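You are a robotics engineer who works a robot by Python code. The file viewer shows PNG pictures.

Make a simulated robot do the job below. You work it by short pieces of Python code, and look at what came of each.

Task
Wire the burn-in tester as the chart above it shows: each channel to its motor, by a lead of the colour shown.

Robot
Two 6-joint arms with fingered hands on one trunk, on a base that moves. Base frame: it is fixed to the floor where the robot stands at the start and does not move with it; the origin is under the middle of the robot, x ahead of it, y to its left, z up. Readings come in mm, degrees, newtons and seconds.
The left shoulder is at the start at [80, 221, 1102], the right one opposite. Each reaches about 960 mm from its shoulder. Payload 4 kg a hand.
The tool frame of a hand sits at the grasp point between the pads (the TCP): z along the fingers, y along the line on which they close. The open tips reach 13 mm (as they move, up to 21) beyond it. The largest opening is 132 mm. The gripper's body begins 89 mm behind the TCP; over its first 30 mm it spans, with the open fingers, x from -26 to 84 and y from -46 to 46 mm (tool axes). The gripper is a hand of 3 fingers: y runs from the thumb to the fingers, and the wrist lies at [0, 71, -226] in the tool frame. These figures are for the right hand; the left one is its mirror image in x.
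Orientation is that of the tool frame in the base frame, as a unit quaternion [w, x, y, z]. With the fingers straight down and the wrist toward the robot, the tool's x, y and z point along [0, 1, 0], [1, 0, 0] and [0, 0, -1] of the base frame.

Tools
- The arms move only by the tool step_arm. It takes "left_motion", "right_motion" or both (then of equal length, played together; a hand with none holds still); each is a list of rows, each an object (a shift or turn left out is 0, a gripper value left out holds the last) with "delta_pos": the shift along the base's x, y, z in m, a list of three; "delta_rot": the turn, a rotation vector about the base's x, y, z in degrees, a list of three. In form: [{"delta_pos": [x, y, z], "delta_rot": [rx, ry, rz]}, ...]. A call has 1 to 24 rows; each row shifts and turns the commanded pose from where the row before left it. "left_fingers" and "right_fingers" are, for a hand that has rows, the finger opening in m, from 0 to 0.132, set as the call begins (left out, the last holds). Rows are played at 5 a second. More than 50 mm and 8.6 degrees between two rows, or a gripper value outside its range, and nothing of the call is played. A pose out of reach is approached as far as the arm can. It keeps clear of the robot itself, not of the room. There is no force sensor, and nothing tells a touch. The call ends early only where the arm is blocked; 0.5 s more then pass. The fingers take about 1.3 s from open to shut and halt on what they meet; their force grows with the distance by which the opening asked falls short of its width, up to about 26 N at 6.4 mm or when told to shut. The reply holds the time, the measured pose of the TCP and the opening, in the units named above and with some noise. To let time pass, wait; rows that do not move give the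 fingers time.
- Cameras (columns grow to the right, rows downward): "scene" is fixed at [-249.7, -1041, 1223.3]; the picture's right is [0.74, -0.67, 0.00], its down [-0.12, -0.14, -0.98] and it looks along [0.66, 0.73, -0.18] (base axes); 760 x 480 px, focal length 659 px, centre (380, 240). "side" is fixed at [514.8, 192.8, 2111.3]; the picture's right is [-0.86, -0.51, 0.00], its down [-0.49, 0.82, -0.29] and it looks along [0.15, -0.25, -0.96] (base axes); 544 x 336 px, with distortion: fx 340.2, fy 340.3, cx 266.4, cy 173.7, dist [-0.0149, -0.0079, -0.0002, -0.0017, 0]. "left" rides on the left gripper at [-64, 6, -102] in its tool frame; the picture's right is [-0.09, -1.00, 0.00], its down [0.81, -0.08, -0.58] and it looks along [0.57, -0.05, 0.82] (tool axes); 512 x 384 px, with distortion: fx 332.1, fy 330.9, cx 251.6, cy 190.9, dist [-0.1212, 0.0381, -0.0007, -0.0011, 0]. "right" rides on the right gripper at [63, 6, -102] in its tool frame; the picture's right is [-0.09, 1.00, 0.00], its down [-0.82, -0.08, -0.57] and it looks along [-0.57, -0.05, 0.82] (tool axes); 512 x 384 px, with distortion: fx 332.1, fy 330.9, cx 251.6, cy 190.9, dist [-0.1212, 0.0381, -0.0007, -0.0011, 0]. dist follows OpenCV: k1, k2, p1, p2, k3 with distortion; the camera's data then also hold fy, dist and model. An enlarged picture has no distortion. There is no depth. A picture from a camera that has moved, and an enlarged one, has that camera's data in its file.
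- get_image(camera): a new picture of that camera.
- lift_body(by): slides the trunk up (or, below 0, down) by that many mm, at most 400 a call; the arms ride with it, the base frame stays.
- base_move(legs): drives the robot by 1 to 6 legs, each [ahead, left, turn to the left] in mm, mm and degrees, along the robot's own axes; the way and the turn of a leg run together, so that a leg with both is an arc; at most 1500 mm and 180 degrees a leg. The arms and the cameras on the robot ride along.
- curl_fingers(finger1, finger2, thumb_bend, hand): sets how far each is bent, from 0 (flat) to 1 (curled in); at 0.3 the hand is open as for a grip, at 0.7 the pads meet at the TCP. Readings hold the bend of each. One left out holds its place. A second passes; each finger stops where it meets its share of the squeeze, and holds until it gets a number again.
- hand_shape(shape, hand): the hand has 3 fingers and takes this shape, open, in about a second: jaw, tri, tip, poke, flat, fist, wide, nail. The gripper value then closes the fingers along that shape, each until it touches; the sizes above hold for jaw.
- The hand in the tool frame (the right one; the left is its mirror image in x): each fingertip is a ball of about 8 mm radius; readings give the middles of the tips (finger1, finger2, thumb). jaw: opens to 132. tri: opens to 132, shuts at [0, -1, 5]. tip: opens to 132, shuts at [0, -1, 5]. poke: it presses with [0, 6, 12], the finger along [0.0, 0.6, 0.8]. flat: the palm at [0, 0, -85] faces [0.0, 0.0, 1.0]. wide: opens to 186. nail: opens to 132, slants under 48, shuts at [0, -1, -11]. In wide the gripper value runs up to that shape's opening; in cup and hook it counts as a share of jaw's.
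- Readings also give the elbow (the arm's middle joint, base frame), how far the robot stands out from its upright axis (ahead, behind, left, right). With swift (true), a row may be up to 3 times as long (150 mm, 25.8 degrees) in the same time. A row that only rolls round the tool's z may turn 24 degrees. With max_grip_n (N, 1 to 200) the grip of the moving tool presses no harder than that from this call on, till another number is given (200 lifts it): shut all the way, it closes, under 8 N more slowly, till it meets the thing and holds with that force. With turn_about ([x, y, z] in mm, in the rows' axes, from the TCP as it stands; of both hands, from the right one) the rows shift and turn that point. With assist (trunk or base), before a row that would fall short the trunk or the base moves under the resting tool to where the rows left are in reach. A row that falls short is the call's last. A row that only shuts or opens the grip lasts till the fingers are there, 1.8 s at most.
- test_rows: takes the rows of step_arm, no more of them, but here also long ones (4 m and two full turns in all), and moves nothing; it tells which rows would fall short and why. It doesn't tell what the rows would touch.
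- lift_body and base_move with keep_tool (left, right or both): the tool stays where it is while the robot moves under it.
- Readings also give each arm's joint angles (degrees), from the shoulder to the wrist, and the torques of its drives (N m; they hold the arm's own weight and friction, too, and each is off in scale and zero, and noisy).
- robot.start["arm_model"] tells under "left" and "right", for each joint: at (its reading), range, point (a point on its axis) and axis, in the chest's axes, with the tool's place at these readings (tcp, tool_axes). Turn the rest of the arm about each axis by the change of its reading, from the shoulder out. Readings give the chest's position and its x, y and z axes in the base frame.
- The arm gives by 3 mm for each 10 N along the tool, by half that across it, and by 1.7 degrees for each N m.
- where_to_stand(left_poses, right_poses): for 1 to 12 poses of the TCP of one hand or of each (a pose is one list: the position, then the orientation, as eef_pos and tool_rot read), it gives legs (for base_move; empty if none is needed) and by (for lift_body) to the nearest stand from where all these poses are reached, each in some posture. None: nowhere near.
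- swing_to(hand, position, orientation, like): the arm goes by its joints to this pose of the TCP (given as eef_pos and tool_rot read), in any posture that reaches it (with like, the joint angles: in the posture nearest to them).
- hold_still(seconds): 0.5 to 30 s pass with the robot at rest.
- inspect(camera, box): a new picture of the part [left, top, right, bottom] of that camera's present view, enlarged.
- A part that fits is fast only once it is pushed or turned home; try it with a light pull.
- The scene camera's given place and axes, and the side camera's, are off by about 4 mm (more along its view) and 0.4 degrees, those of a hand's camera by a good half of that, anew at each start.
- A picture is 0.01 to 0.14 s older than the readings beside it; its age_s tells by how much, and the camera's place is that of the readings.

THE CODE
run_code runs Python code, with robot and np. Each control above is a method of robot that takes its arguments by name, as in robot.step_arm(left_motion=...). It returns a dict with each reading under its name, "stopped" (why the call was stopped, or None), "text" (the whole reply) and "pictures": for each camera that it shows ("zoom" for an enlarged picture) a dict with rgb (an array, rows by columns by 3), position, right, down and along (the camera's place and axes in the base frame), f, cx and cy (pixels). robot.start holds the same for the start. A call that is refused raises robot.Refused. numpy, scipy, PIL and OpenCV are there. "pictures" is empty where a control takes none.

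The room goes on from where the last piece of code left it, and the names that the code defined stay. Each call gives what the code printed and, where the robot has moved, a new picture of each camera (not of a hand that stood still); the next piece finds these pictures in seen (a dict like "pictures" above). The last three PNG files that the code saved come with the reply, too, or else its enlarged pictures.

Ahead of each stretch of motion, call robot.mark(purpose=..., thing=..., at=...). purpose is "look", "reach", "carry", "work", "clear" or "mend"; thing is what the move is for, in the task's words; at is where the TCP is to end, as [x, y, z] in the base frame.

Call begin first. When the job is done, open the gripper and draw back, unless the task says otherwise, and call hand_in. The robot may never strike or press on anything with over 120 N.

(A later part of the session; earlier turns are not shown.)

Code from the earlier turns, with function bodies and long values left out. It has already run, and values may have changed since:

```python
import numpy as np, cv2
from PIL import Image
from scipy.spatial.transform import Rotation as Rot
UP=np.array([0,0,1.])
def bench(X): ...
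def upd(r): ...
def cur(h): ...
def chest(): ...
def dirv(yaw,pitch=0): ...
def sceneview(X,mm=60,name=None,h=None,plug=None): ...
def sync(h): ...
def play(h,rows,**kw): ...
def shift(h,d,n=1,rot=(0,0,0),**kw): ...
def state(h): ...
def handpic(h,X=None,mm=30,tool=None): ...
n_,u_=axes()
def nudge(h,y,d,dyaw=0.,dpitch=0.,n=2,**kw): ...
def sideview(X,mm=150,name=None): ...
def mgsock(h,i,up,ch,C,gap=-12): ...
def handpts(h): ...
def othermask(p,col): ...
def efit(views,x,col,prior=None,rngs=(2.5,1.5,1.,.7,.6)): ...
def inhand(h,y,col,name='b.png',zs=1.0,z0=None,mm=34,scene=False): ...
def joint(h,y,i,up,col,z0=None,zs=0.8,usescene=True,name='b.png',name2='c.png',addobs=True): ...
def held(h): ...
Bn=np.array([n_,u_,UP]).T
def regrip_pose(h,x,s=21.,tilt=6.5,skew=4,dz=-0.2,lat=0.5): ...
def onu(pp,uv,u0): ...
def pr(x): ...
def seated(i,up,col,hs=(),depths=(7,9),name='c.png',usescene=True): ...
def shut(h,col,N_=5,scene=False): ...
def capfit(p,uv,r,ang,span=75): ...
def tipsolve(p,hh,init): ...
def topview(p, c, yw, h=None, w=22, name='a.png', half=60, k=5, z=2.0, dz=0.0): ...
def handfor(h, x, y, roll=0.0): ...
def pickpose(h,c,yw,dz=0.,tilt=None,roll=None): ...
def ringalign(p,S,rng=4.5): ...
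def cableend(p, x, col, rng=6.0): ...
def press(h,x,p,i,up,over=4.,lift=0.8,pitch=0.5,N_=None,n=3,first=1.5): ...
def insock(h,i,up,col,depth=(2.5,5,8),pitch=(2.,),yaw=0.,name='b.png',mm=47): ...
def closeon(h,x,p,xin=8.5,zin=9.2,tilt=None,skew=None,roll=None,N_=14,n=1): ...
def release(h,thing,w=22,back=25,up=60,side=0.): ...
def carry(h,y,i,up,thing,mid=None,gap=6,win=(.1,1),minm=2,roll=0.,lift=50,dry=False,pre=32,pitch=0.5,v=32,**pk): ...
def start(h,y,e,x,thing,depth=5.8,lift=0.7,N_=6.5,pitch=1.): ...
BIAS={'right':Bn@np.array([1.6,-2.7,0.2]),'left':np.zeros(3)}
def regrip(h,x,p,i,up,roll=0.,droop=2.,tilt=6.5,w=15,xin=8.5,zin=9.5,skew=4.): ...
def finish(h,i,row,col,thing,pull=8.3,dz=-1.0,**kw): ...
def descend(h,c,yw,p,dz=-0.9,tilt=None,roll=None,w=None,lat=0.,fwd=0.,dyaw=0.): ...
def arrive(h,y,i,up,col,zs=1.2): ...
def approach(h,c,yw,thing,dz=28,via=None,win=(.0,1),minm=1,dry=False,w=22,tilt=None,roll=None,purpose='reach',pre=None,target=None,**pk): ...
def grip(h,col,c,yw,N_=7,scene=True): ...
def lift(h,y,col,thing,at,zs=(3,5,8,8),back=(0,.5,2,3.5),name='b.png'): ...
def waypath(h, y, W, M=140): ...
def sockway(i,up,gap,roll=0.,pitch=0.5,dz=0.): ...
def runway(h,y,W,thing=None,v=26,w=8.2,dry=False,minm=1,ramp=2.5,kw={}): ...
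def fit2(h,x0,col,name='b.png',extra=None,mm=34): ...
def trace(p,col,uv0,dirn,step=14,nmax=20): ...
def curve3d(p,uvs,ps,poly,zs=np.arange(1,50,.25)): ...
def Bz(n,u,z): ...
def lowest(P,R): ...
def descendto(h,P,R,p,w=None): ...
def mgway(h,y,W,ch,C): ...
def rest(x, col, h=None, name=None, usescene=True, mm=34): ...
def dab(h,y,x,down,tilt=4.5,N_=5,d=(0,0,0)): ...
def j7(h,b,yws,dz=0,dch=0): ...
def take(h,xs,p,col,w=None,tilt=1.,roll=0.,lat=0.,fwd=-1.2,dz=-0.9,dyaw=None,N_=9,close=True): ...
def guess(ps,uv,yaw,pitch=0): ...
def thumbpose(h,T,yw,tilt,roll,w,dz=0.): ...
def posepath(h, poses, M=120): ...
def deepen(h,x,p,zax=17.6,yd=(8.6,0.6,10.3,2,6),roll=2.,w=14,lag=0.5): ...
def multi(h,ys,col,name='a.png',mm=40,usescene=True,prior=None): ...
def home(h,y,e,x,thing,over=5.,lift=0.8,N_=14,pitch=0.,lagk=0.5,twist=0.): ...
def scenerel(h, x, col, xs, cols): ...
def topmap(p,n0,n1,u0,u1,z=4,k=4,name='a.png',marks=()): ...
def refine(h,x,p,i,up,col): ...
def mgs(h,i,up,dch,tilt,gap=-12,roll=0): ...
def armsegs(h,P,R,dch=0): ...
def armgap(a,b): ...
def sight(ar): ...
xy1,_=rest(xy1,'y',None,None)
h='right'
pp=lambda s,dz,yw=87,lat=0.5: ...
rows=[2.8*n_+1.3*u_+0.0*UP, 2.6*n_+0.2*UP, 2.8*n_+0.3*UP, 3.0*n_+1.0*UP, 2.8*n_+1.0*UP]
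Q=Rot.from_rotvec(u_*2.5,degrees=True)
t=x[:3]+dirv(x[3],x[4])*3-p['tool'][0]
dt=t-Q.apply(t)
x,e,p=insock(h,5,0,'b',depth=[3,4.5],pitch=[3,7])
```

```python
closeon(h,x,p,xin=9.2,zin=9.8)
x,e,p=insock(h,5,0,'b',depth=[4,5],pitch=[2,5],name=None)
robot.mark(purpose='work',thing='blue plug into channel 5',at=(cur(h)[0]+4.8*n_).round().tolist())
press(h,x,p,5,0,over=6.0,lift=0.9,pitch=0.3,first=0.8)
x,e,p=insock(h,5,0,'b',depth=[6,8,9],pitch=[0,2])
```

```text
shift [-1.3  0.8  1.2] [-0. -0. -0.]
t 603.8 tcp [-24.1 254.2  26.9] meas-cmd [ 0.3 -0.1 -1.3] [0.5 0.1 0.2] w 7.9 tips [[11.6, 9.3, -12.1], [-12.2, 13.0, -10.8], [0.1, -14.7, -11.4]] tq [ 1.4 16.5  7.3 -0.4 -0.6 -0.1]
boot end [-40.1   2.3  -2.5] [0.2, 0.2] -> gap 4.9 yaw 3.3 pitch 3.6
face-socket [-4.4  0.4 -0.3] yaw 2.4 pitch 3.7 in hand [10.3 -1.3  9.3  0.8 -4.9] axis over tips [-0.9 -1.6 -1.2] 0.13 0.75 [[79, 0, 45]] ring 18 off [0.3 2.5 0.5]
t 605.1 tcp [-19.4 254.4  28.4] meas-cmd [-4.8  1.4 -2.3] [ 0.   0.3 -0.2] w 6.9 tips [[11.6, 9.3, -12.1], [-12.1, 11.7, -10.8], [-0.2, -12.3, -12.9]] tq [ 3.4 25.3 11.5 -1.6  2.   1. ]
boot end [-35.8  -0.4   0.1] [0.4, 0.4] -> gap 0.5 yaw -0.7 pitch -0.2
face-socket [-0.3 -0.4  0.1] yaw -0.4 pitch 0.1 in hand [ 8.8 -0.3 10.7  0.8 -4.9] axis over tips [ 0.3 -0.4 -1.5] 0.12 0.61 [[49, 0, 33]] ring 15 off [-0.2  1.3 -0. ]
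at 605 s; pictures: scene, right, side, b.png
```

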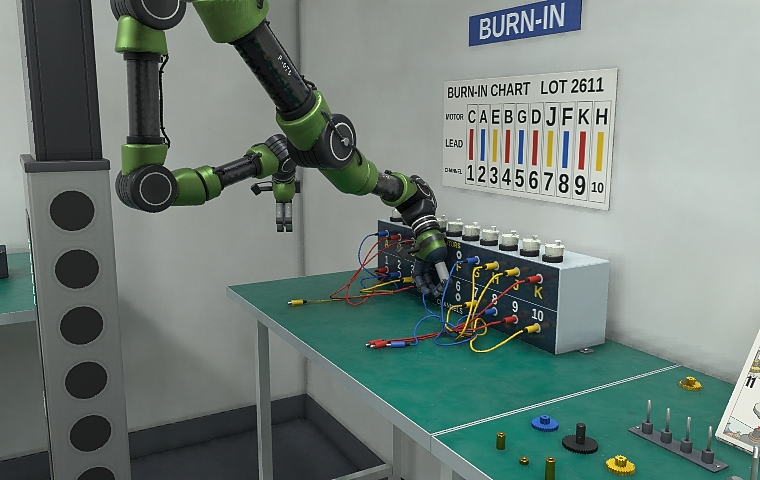

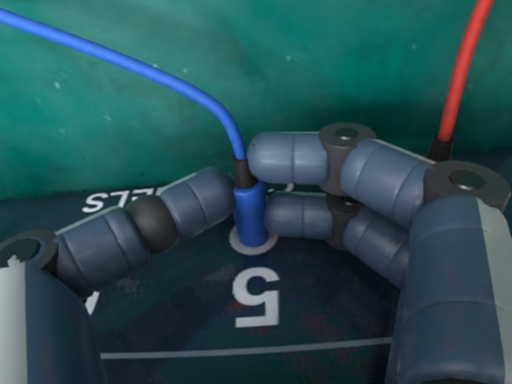

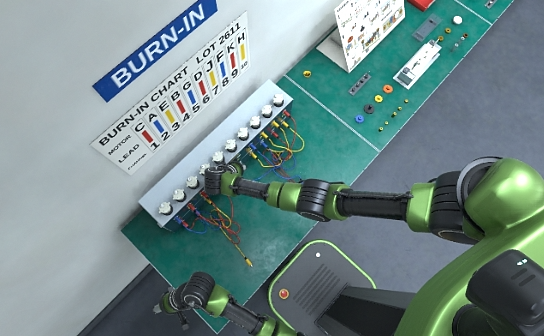

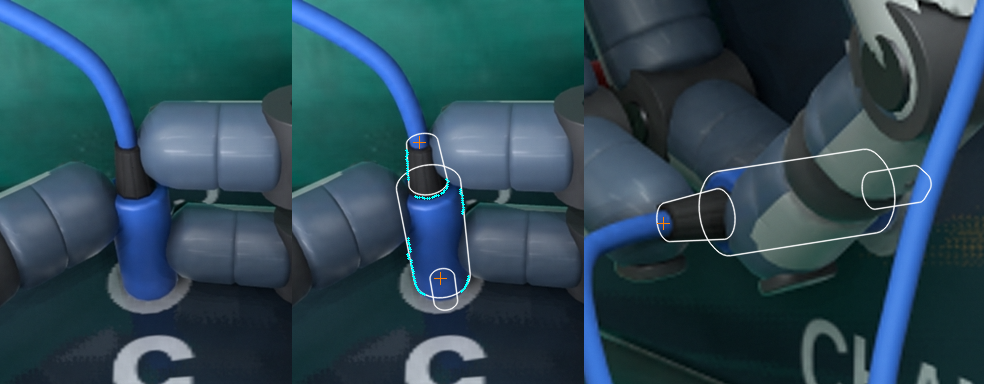

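```python
x,e,p=finish(h,5,0,'b','blue plug in channel 5',pull=6.6,dz=-1.3,back=35,up=52,side=0,w=20)
seated(5,0,'b',[h],name='a.png');seated(7,1,'b',[],name=None)
sceneview(Bz(-170,400,30),150,'c.png');ps=sideview(Bz(-170,420,5),220,None);topmap(ps,-340,10,220,600,z=4,k=2.4,name='b.png')
```

```text
t 605.9 tcp [-21.8 252.2  28.5] meas-cmd [-0.6 -0.9 -0.9] [ 0.1 -0.1 -0.1] w 6.9 tips [[11.6, 9.3, -12.1], [-12.1, 11.7, -10.8], [-0.2, -12.3, -12.9]] tq [ 0.7 19.3  7.9 -0.3 -0.5 -0. ]
boot end [-35.8  -0.3   0.7] [0.4, 0.4] -> gap 0.5 yaw -0.5 pitch -1.1
face-socket [-0.4 -0.5  0. ] yaw -0.2 pitch -0.8 in hand [ 9.3 -0.2 10.5  1.  -6.2] axis over tips [ 0.6 -0.6 -1.5] 0.2 0.54 [[49, 0, 30]] ring 15 off [0.4 1.3 0.6]
t 607.5 tcp [-55.6 253.9  80.5] meas-cmd [-0.4  0.8 -0.9] [ 0.1 -0.1 -0.2] w 20.5 tips [[11.9, 19.0, -11.2], [-12.5, 18.2, -10.5], [0.3, -20.2, -12.7]] tq [ 1.4 17.   7.9 -0.4 -0.4 -0.1]
5 0 b face-socket [ 0.3 -0.1  0.3] yaw 1.3 pitch -0.6 0.1 0.96 [[119, 0, 53], [122, 0, 48]]
7 1 b face-socket [ 0.2 -0.2  0.3] yaw 0.3 pitch 0.1 0.08 0.89 [[120, 0, 46]]
at 608 s; pictures: scene, right, side, a.png, c.png, b.png
```

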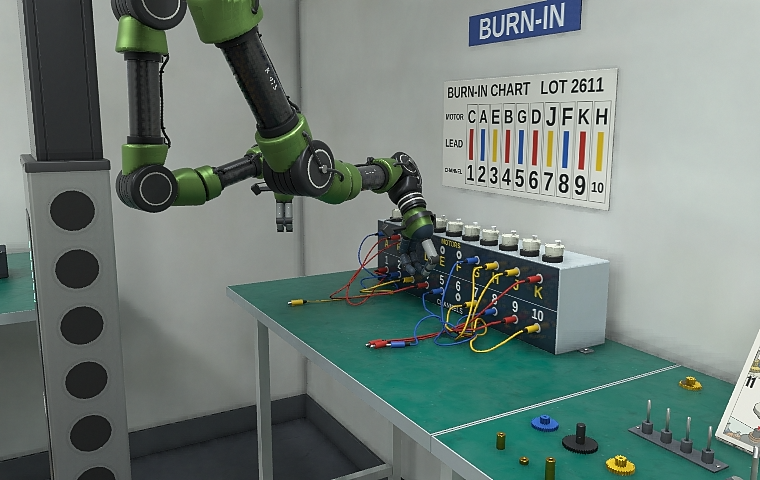

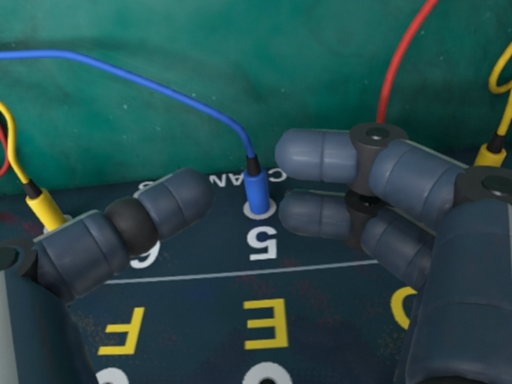

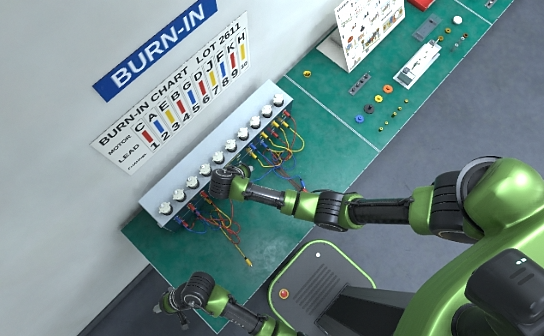

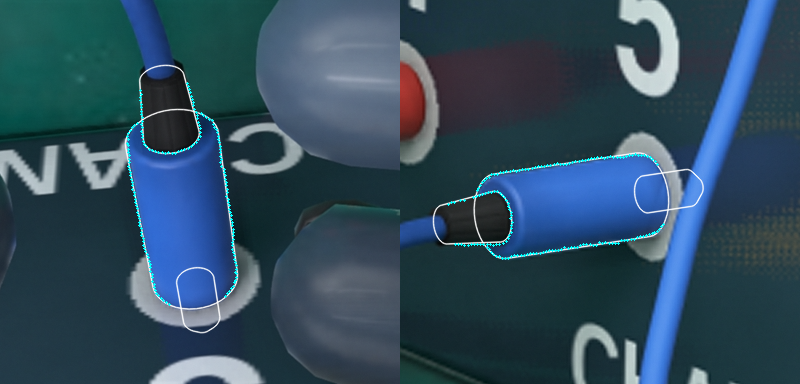

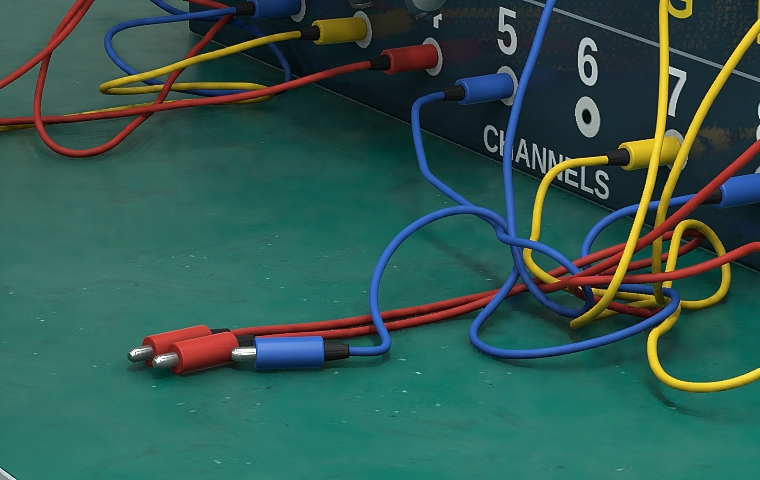

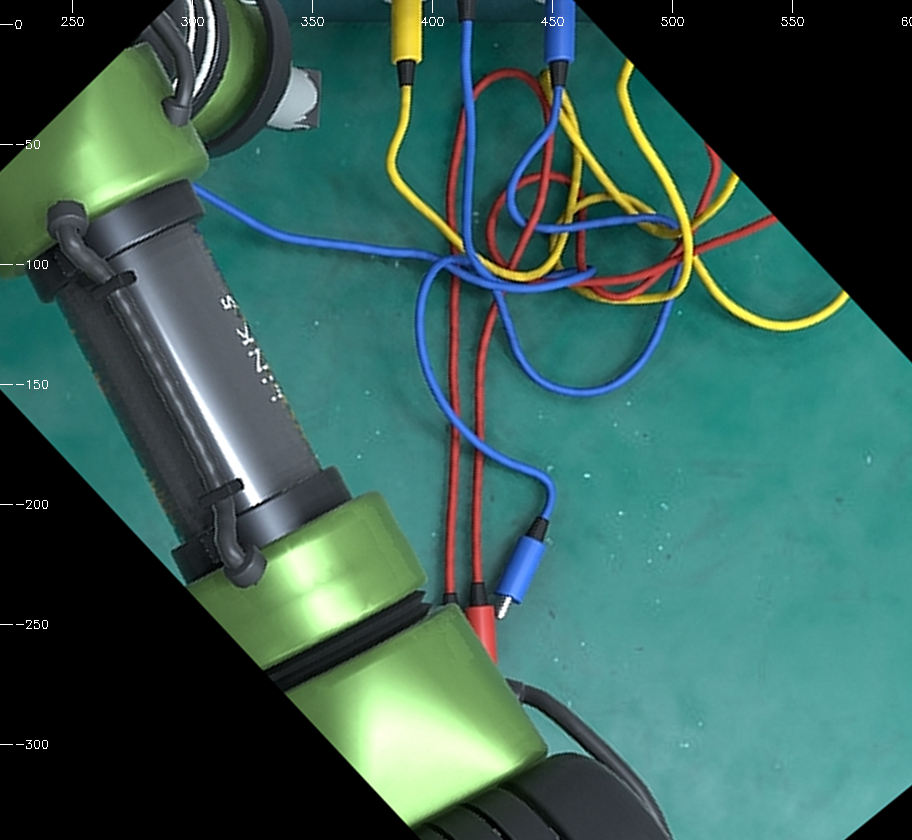

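```python
ch,C=chest();xy1,_=rest(xy1,'y',None,None);yy=np.array([8.2,-0.7,7.5,-3.5,0.])
Wb=[[-279,72,6,175,0],[-292,120,14,205,0],[-282,200,16,232,0],[-262,280,17,245,0],[-250,330,18,250,0],[-195,335,45,285,0],[-135,295,95,325,0],[-85,260,130,352,0]]
for dch in (0,50,90,110):
    for rl in (0,12,24):
        print(dch,rl,mgway('right',yy,[w+[rl] for w in Wb],ch+UP*dch,C))
    print('  E',mgs('right',5,1,dch+0,0),mgs('right',5,1,dch,-7))
```

```text
[-278.5   72.5    6.1] yaw 174.4 pitch 0.4 0.08 0.85 [[149, 53, 26]] [0.34, 0.45, 0.15, 1.34, 0.42]
0 0 [(45, -58, 126), (34, -80, 96), (11, -103, 69), (-1, -116, 48), (-7, -122, 36), (-15, -130, -2), (-12, -127, -44), (-2, -117, -70)]
0 12 [(35, -65, 136), (33, -81, 105), (16, -98, 73), (5, -109, 51), (1, -113, 38), (-7, -122, -1), (-6, -121, -44), (1, -113, -70)]
0 24 [(29, -71, 142), (32, -82, 112), (20, -94, 79), (14, -100, 55), (11, -103, 41), (4, -110, -1), (2, -112, -44), (6, -108, -71)]
  E (10, 56) (9, 45)
50 0 [(51, -50, 120), (41, -73, 90), (18, -96, 63), (5, -109, 43), (1, -113, 32), (-6, -121, -1), (-4, -119, -40), (4, -110, -64)]
50 12 [(39, -56, 132), (41, -73, 101), (23, -91, 70), (13, -101, 48), (9, -105, 35), (1, -113, -1), (1, -113, -41), (8, -106, -66)]
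50 24 [(32, -60, 139), (41, -73, 110), (29, -85, 77), (22, -92, 53), (19, -95, 39), (12, -102, 0), (10, -104, -42), (13, -101, -68)]
  E (17, 44) (19, 28)
90 0 [(55, -43, 114), (47, -67, 85), (24, -90, 59), (12, -102, 40), (8, -106, 29), (1, -113, -1), (2, -112, -36), (10, -104, -60)]
90 12 [(44, -48, 127), (48, -66, 96), (30, -84, 66), (20, -94, 45), (16, -98, 33), (8, -106, -1), (8, -106, -38), (14, -100, -63)]
90 24 [(32, -49, 137), (49, -65, 107), (36, -78, 75), (29, -85, 52), (26, -88, 38), (19, -95, 0), (16, -98, -40), (20, -94, -67)]
  E (25, 27) None
110 0 [(48, -40, 109), (50, -64, 82), (28, -86, 56), (16, -98, 38), (12, -102, 28), (5, -109, -1), (6, -108, -35), (14, -100, -57)]
110 12 [(40, -43, 124), (52, -62, 94), (34, -80, 65), (24, -90, 44), (20, -94, 32), (12, -102, -1), (11, -103, -37), (18, -96, -62)]
110 24 [None, (47, -61, 106), (39, -75, 74), (33, -81, 51), (30, -84, 38), (23, -91, 0), (20, -94, -40), (23, -91, -66)]
  E None None
at 608 s; pictures: 1810_zoom.png
```

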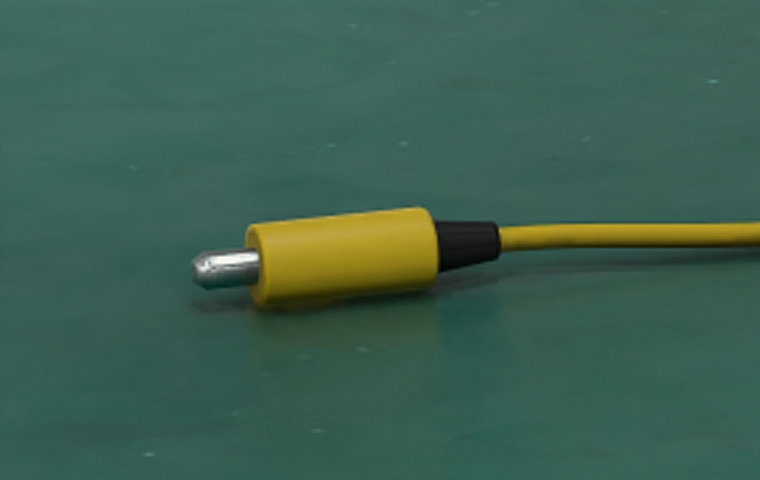

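```python
robot.mark(purpose='reach',thing='yellow lead of channel 3',at=xy1[:3].round().tolist())
upd(robot.lift_body(by=48));sync('left');sync('right');print(chest()[0])
Pq,Rq=pickpose(h,xy1[:3],xy1[3]+3,0,1,1);print('arm gap',armgap(armsegs('right',Pq,Rq),armsegs('left',*cur('left'))))
approach(h,xy1[:3],xy1[3]+3,'yellow lead of channel 3',dz=28,via=[Bz(-180,250,150),Bz(-275,100,130),Bz(-272,72,70)],tilt=1,roll=1,w=20,win=(0.05,.93))
xs,p=rest(xy1,'y',h,'a.png')
topview(p['full'],xs[:3],xs[3],h,w=20,name='b.png');
```

```text
[ 220.3  114.8 1503.6]
arm gap 153.0216119181768
margins [ 53.6  55.7  42.4 127.9  11.6  44.9] |J6|min 56.0 elbow z 1127.0 hand low 62 panel 37 q end [-45.7   5.8  76.8  31.1 -56.2 127.1]
t 615.5 tcp [-272.3   73.8   26.8] meas-cmd [-1.1  0.6  1. ] [-0.   0.3 -0.3] w 20.5 tips [[11.9, 19.0, -11.2], [-12.5, 18.2, -10.5], [0.3, -20.2, -12.7]] tq [ 1.1 11.2  8.1  0.4  0.2  0. ]
[-278.4   70.1    6.1] yaw 172.7 pitch -0.1 0.12 0.98 [[143, 27, 58]] [0.12, 0.06, 0.19, 0.19, 0.6]
[-278.5   72.6    6.1] yaw 174.0 pitch 0.5 0.07 0.91 [[148, 56, 28]] [0.34, 0.44, 0.15, 1.22, 0.39]
at 615 s; pictures: scene, right, left, side, a.png, b.png
```

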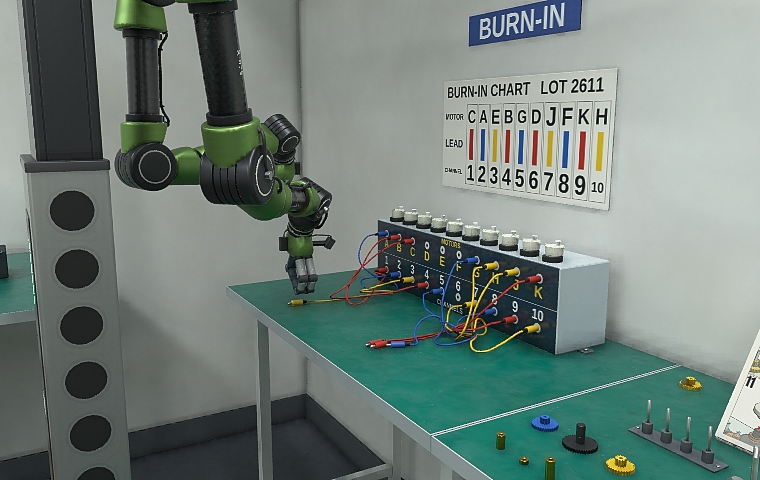

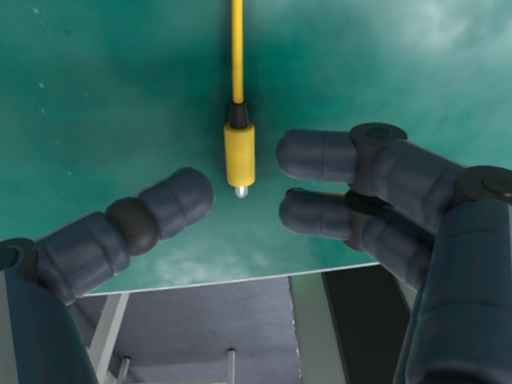

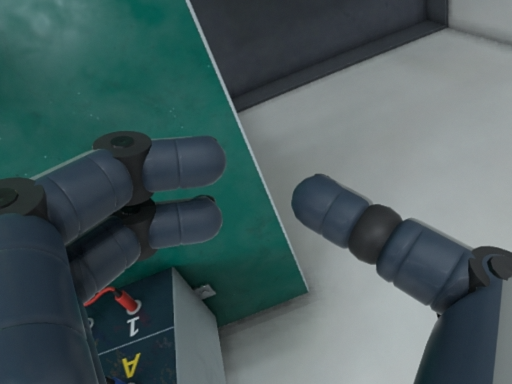

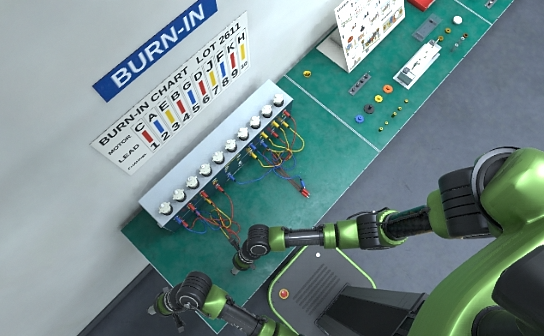

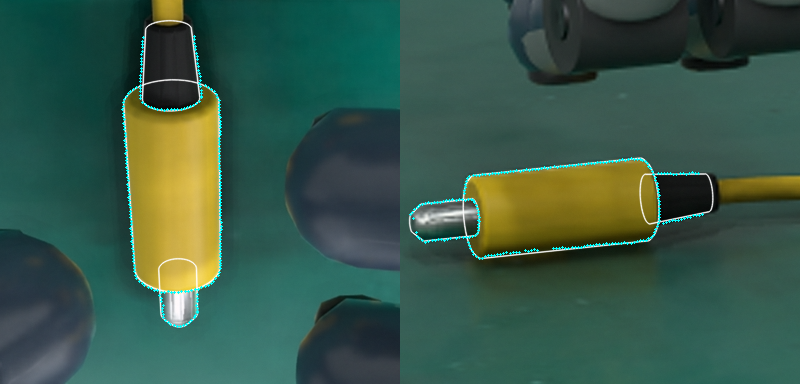

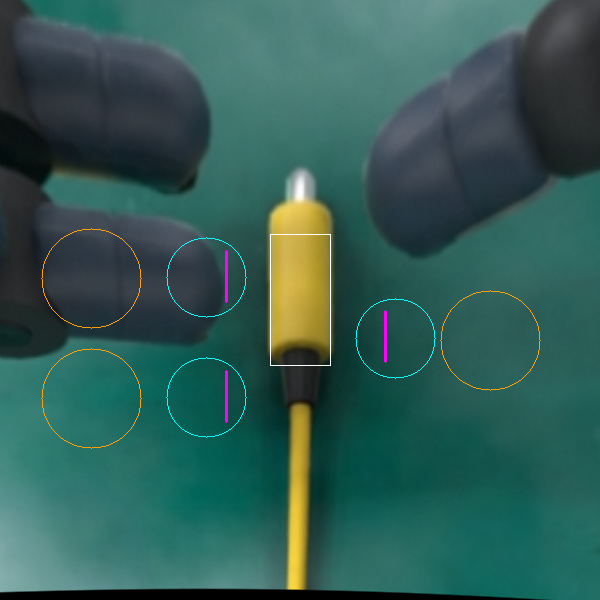

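```python
y,x,p=take(h,xs,p,'y',w=20,tilt=1,roll=1,dz=-1.2,fwd=-1,N_=7)
```

```text
margins [ 61.   72.   67.6 132.   59.1  43.6] |J6|min 50.0 elbow z 1135.0 hand low 33 panel 181 q end [-46.    7.5  69.6  32.  -50.  126.6]
t 616.8 tcp [-268.7   69.6   -2.3] meas-cmd [ 1.5 -1.6  1.1] [ 0.1 -0.2 -0. ] w 20.8 tips [[11.9, 19.0, -11.2], [-12.5, 18.2, -10.5], [0.1, -18.3, -13.5]] tq [ 1.7 10.1  6.5  0.3  0.1 -0.1]
[-278.1   68.9    6.2] yaw 172.5 pitch -0.7 0.06 0.99 [[137, 16, 50]] [0.14, 0.06, 0.17, 0.18, 0.5]
before [ 8.8  1.1  8.3 -2.3 -1.4]
t 618.0 tcp [-268.4   66.9   -3. ] meas-cmd [ 1.8 -4.4  0.4] [ 0.2 -0.3 -0. ] w 5.0 tips [[12.6, 9.9, -9.5], [-12.4, 11.3, -9.4], [0.2, -10.9, -12.4]] tq [ 1.6  9.2  6.1  0.1 -0.1 -0. ]
in hand [ 8.  -1.2  9.1 -5.4 -2. ] {'med': 0.06, 'inl': 0.99, 'n': [[68, 18, 24]], 'sd': [0.43, 0.19, 0.55, 0.25, 0.66]} world [-276.7   66.     7.1] pitch -1.4
at 618 s; pictures: scene, right, side, c.png, a.png
```

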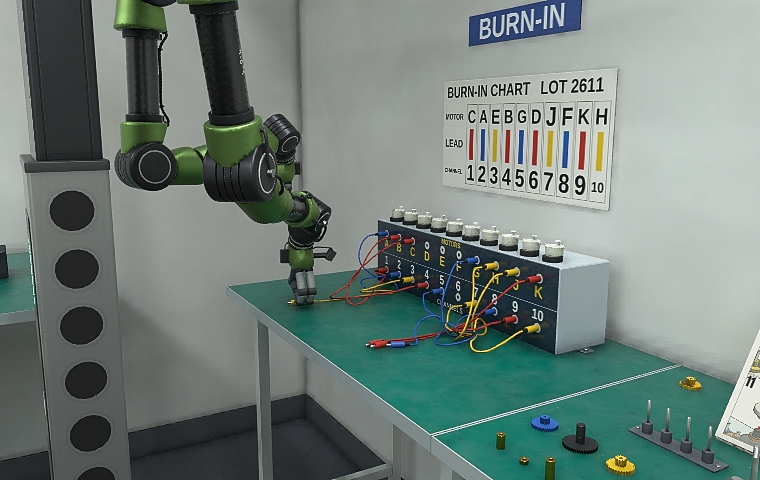

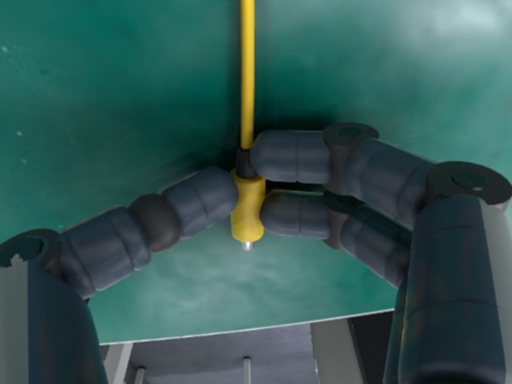

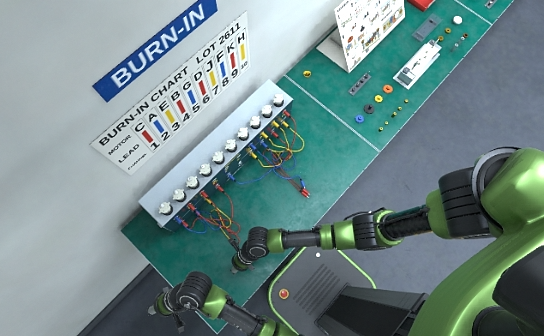

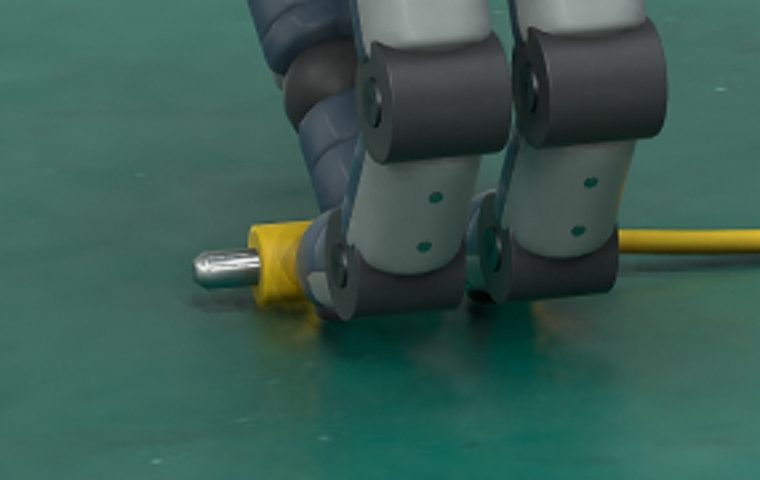

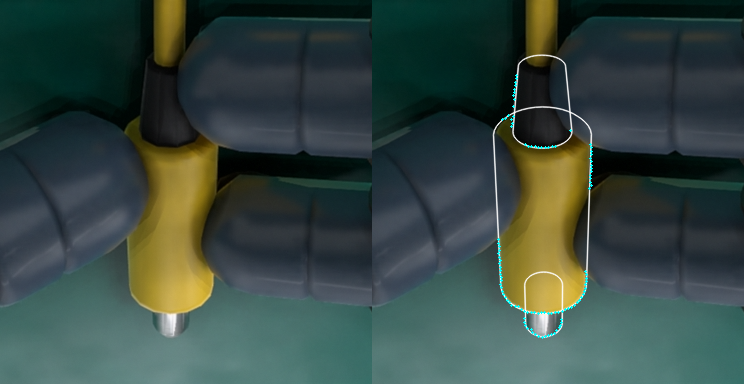

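```python
y=np.array([8.2,-1.2,8.7,-5.2,-1.6]);b=bench(x[:3])
W=[[b[0]-4,b[1]+3,11,174,0,1],[-295,115,15,202,0,2],[-286,195,17,230,0,6],[-268,265,20,243,0,10],[-256,315,22,248,0,13]]
runway(h,y,W,dry=True,v=19,w=7.5)
runway(h,y,W,'yellow lead of channel 3 to motor E',v=19,w=7.5)
y,x,p=inhand(h,y,'y',name='a.png')
sceneview(Bz(-150,190,30),190,'c.png');ps=sideview(Bz(-170,200,5),220,None);topmap(ps,-340,10,0,380,z=4,k=2.2,name='b.png')
```

```text
margins [ 62.9  63.2  61.1 124.9   9.   61.1] |J6|min 50.0 elbow z 1128.0 hand low 33 panel 181 q end [ -21.6   -2.8   85.9   15.3 -106.    40.7]
18 rows; J6 [-50.0, -62.0, -72.0, -81.0, -88.0, -93.0, -98.0, -101.0, -104.0, -105.0, -106.0] J4 [70.0, 71.0, 73.0, 74.0, 75.0, 77.0, 78.0, 80.0, 82.0, 84.0, 86.0] J7 [127.0, 111.0, 98.0, 88.0, 79.0, 72.0, 65.0, 58.0, 52.0, 46.0, 41.0]
margins [ 62.9  63.2  61.1 124.9   9.   61.1] |J6|min 50.0 elbow z 1128.0 hand low 33 panel 181 q end [ -21.6   -2.8   85.9   15.3 -106.    40.7]
t 622.1 tcp [-250.1  307.1   13.4] meas-cmd [ 0.6 -1.4 -0. ] [ 0.   0.1 -0.1] w 4.4 tips [[12.6, 9.9, -9.5], [-12.4, 11.3, -9.4], [0.2, -10.9, -12.4]] tq [ 1.2  7.7  7.5  0.3 -0.5 -0. ]
held True
in hand [ 9.  -1.2  7.4 -4.7 -1.1] {'med': 0.07, 'inl': 0.98, 'n': [[70, 20, 35]], 'sd': [0.19, 0.5, 0.57, 0.27, 0.66]} world [-255.4  314.1   19.4] pitch 0.6
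at 622 s; pictures: scene, right, side, a.png, c.png, b.png
```

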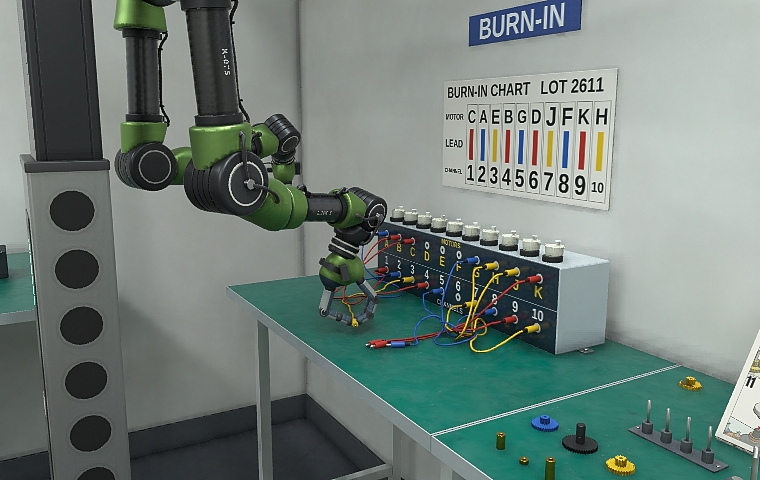

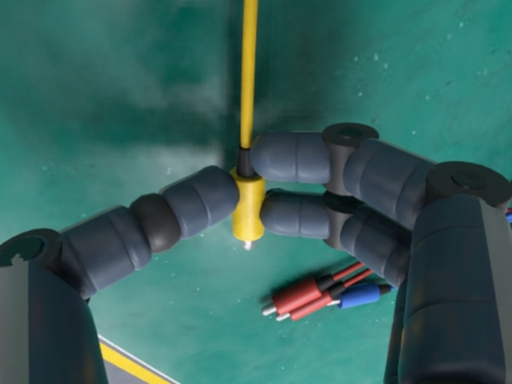

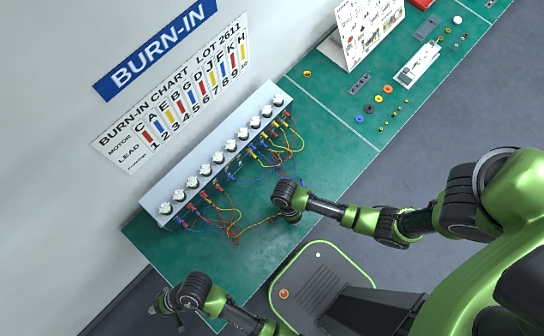

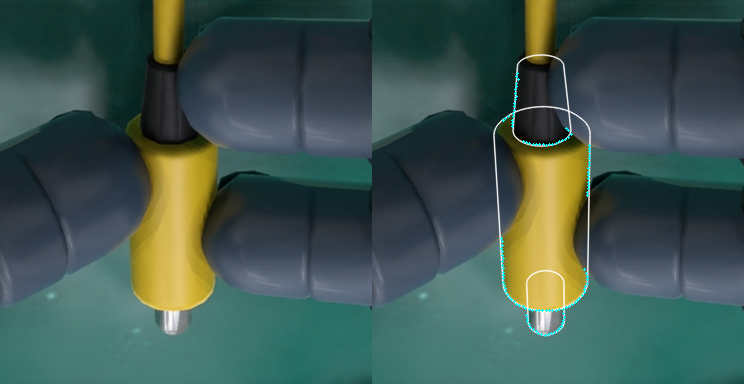

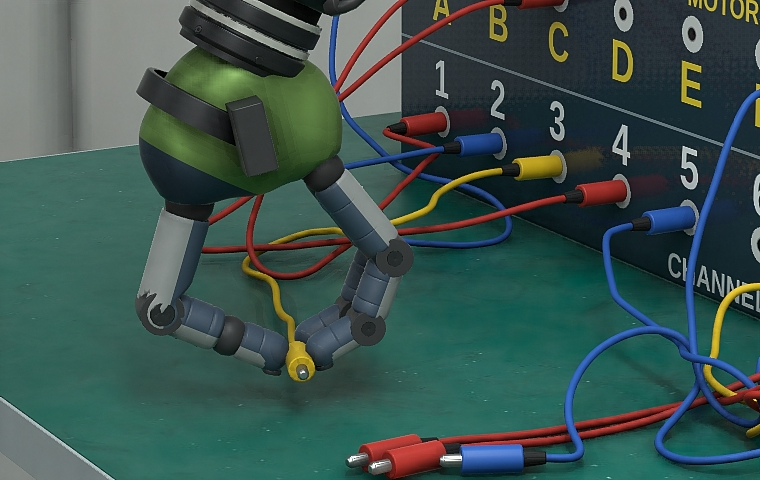

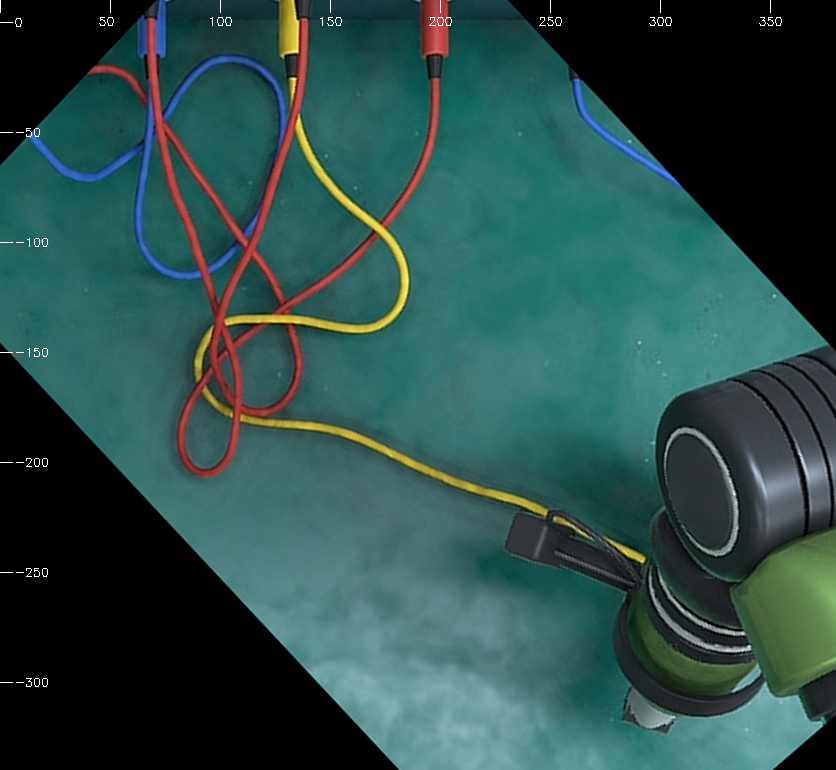

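```python
y=np.array([8.7,-1.2,7.7,-4.7,-0.5])
s1=sockway(5,1,28,dz=3,pitch=1.5);s2=sockway(5,1,8,dz=1,pitch=1.5);s1[3]+=360;s2[3]+=360;s1[1]+=1.5;s2[1]+=1
W=[[-215,338,36,275,1,19],[-150,322,80,315,1.5,20],[-95,278,124,348,1.5,9],s1,s2]
runway(h,y,W,dry=True,v=20,w=7.8)
runway(h,y,W,'yellow lead of channel 3 to motor E',v=20,w=7.8)
y,e,p,x=arrive(h,y,5,1,'y',zs=2)
sceneview(Bz(-120,200,60),170,'c.png');
```

```text
margins [ 79.7  62.7  54.4 125.5   6.6 100.4] |J6|min 100.0 elbow z 1129.0 hand low 37 panel 19 q end [ -26.4   31.2   56.4  -38.3 -100.5  -70.5]
20 rows; J6 [-106.0, -107.0, -107.0, -107.0, -108.0, -107.0, -108.0, -108.0, -107.0, -104.0, -100.0] J4 [86.0, 88.0, 89.0, 89.0, 89.0, 88.0, 85.0, 81.0, 74.0, 66.0, 56.0] J7 [41.0, 23.0, 6.0, -10.0, -25.0, -38.0, -50.0, -60.0, -67.0, -71.0, -71.0]
margins [ 79.7  62.7  54.4 125.5   6.6 100.4] |J6|min 100.0 elbow z 1129.0 hand low 37 panel 19 q end [ -26.4   31.2   56.4  -38.3 -100.5  -70.5]
t 626.5 tcp [-35.6 251.4 125.7] meas-cmd [ 1.3 -1.7 -1.2] [-0.1  0.2 -0. ] w 4.6 tips [[12.2, 9.8, -11.0], [-12.4, 11.3, -9.4], [0.0, -11.0, -12.6]] tq [ 1.7 18.9  7.7 -0.5 -0.2 -0. ]
held True
hole r 3.2 33 pose off [0.1 1.5 0.2] ring [9.28, 0.24, 0.02] 103 depth by ring -1.2
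hand  in hand [ 9.6 -1.7  7.2 -5.6  6. ] tip-socket [-5.6 -0.8  2.4] yaw -0.7 pitch 7.8 0.04 0.95 [[69, 17, 37]]
joint in hand [ 9.7 -1.7  6.8 -5.6  5.9] tip-socket [-5.4 -0.8  2. ] yaw -0.6 pitch 7.8 0.07 0.88 [[68, 17, 37], [30, 6, 18]]
bias [ 1.7 -2.4 -1.1]
at 626 s; pictures: scene, right, side, b.png, c.png
```

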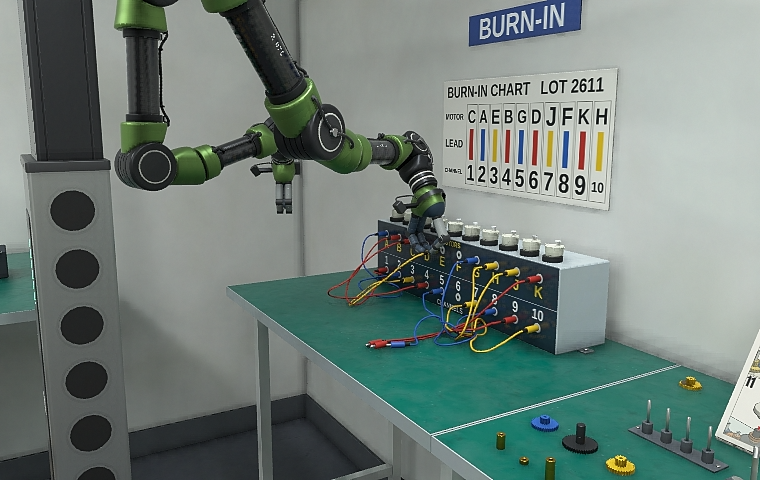

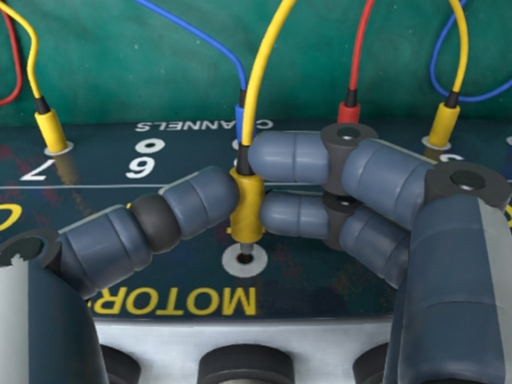

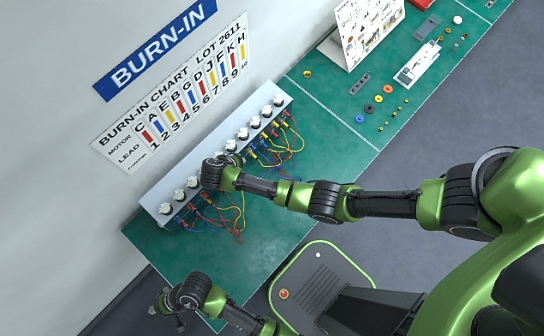

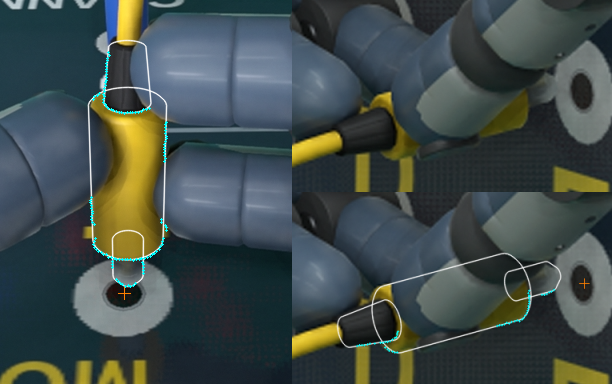

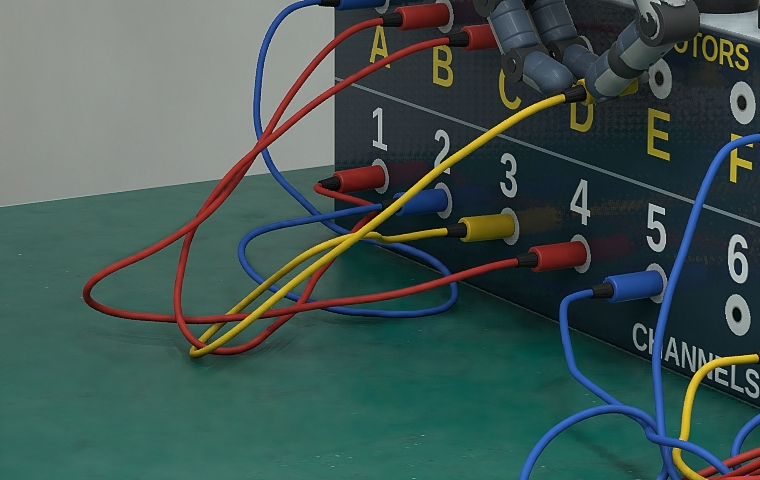

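```python
robot.mark(purpose='work',thing='yellow plug into motor E',at=(cur(h)[0]+12*n_).round().tolist())
nudge(h,y,[2.8,0.7,-1.7],dpitch=-7,n=2);state(h)
y,e,p,x=arrive(h,y,5,1,'y',zs=2)
```

```text
t 627.4 tcp [-33.3 252.8 127.2] meas-cmd [ 1.9 -1.  -1.9] [-0.1  0.3  0.1] w 4.6 tips [[12.2, 9.8, -11.0], [-12.4, 11.3, -9.4], [0.0, -11.0, -12.6]] tq [ 1.7 19.6  7.5 -0.3 -0.5 -0.1]
hole r 3.08 38 pose off [1.  0.6 0.9] ring [9.21, 0.19, -0.03] 112 depth by ring -0.2
hand  in hand [ 9.9 -1.8  6.6 -5.8  5.9] tip-socket [-2.2  0.3 -1.2] yaw -1.0 pitch 0.7 0.05 0.92 [[68, 19, 37]]
joint in hand [ 9.1 -1.6  7.4 -5.6  5. ] tip-socket [-2.9  0.2 -0.7] yaw -0.8 pitch -0.3 0.07 0.87 [[66, 18, 36], [33, 12, 8]]
bias [ 1.9 -2.1 -2.4]
at 627 s; pictures: scene, right, side, b.png
```

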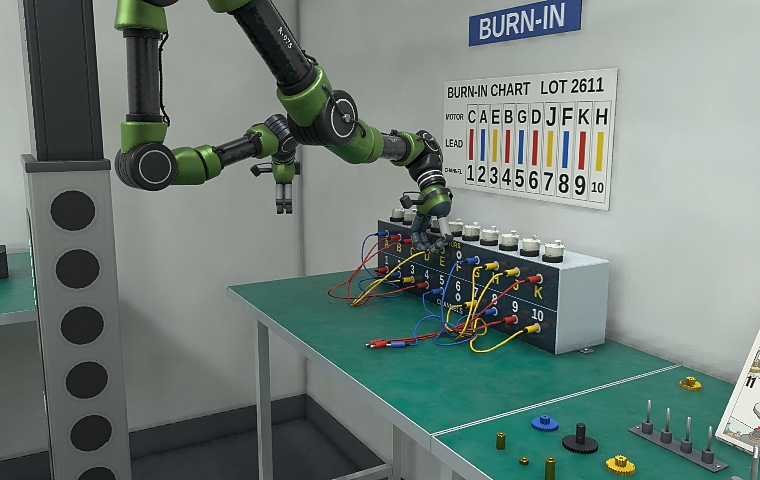

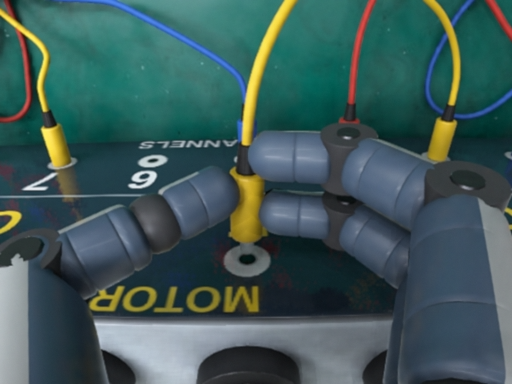

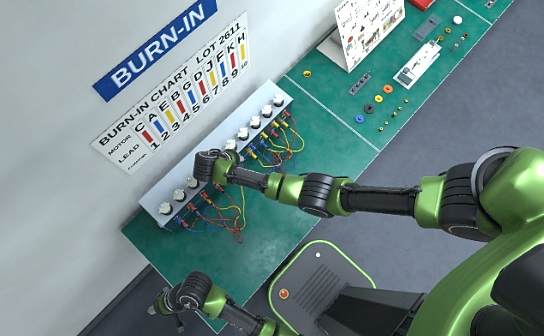

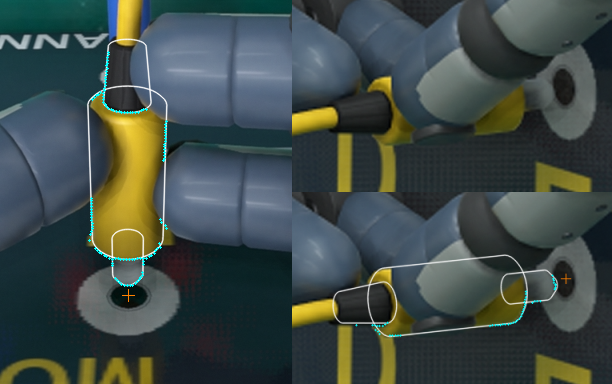

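```python
rows=[2.2*n_+0.7*UP-0.2*u_, 2.6*n_+0.1*UP, 2.8*n_+0.4*UP, 3.0*n_+0.7*UP, 3.0*n_+0.7*UP]
play(h,[{'delta_pos':list(v/1000)} for v in rows],max_grip_n=9);state(h)
x,e,p=insock(h,5,1,'y',depth=[2.5,5,7],pitch=[1,5])
```

```text
t 629.0 tcp [-20.5 253.3 129.9] meas-cmd [ 1.1 -0.4 -1.8] [-0.1  0.3  0.1] w 0.2 tips [[11.5, 3.0, -12.3], [-11.7, 3.8, -12.6], [0.8, -4.5, -13.4]] tq [ 1.4 20.5  7.4 -0.3 -0.3 -0. ]
boot end not found None None
face-socket [-21.3  -0.7  13.2] yaw -1.8 pitch -31.7 in hand [-12.5   0.9  22.7  -6.5 -26.4] axis over tips [ 9.9 -1.9  3.5] 0.08 1.0 [[4, 0, 6]] ring 6 off [-0.2  0.9 -0.1]
at 629 s; pictures: scene, right, side, b.png
```

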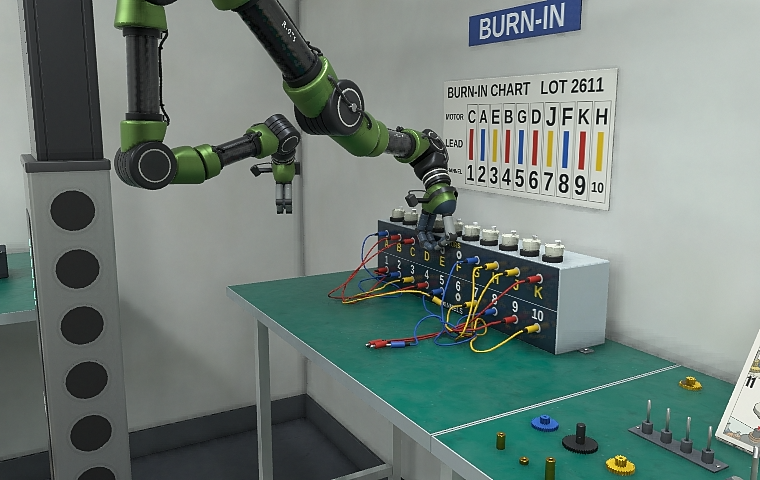

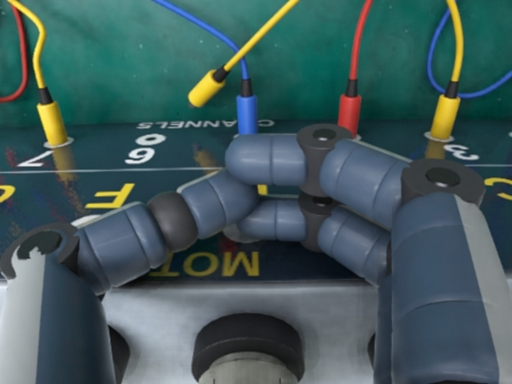

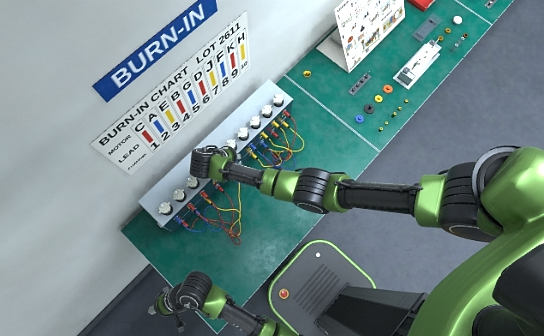

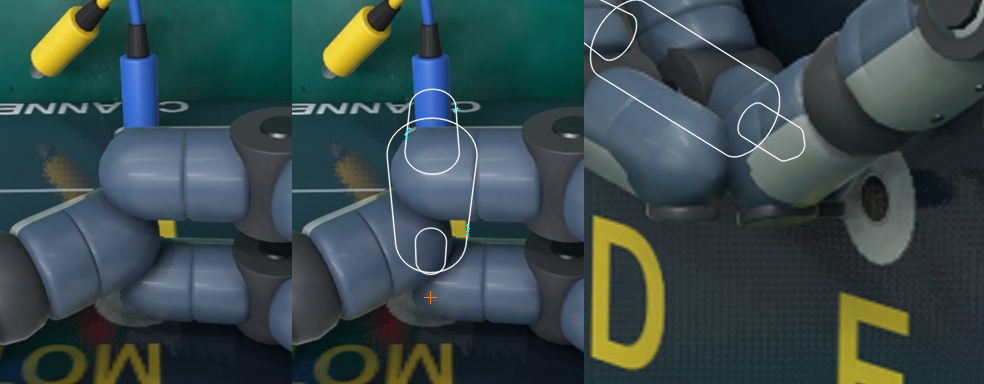

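```python
sceneview(Bz(-40,275,25),55,'a.png');sceneview(Bz(-110,200,40),170,'c.png')
pc=handpic('right',X=Bz(-50,265,25),mm=75);Image.fromarray(cv2.resize(pc['rgb'][::-1,::-1],None,fx=1.6,fy=1.6,interpolation=cv2.INTER_CUBIC)).save('b.png')
```

```text
at 632 s; pictures: a.png, c.png, b.png
```

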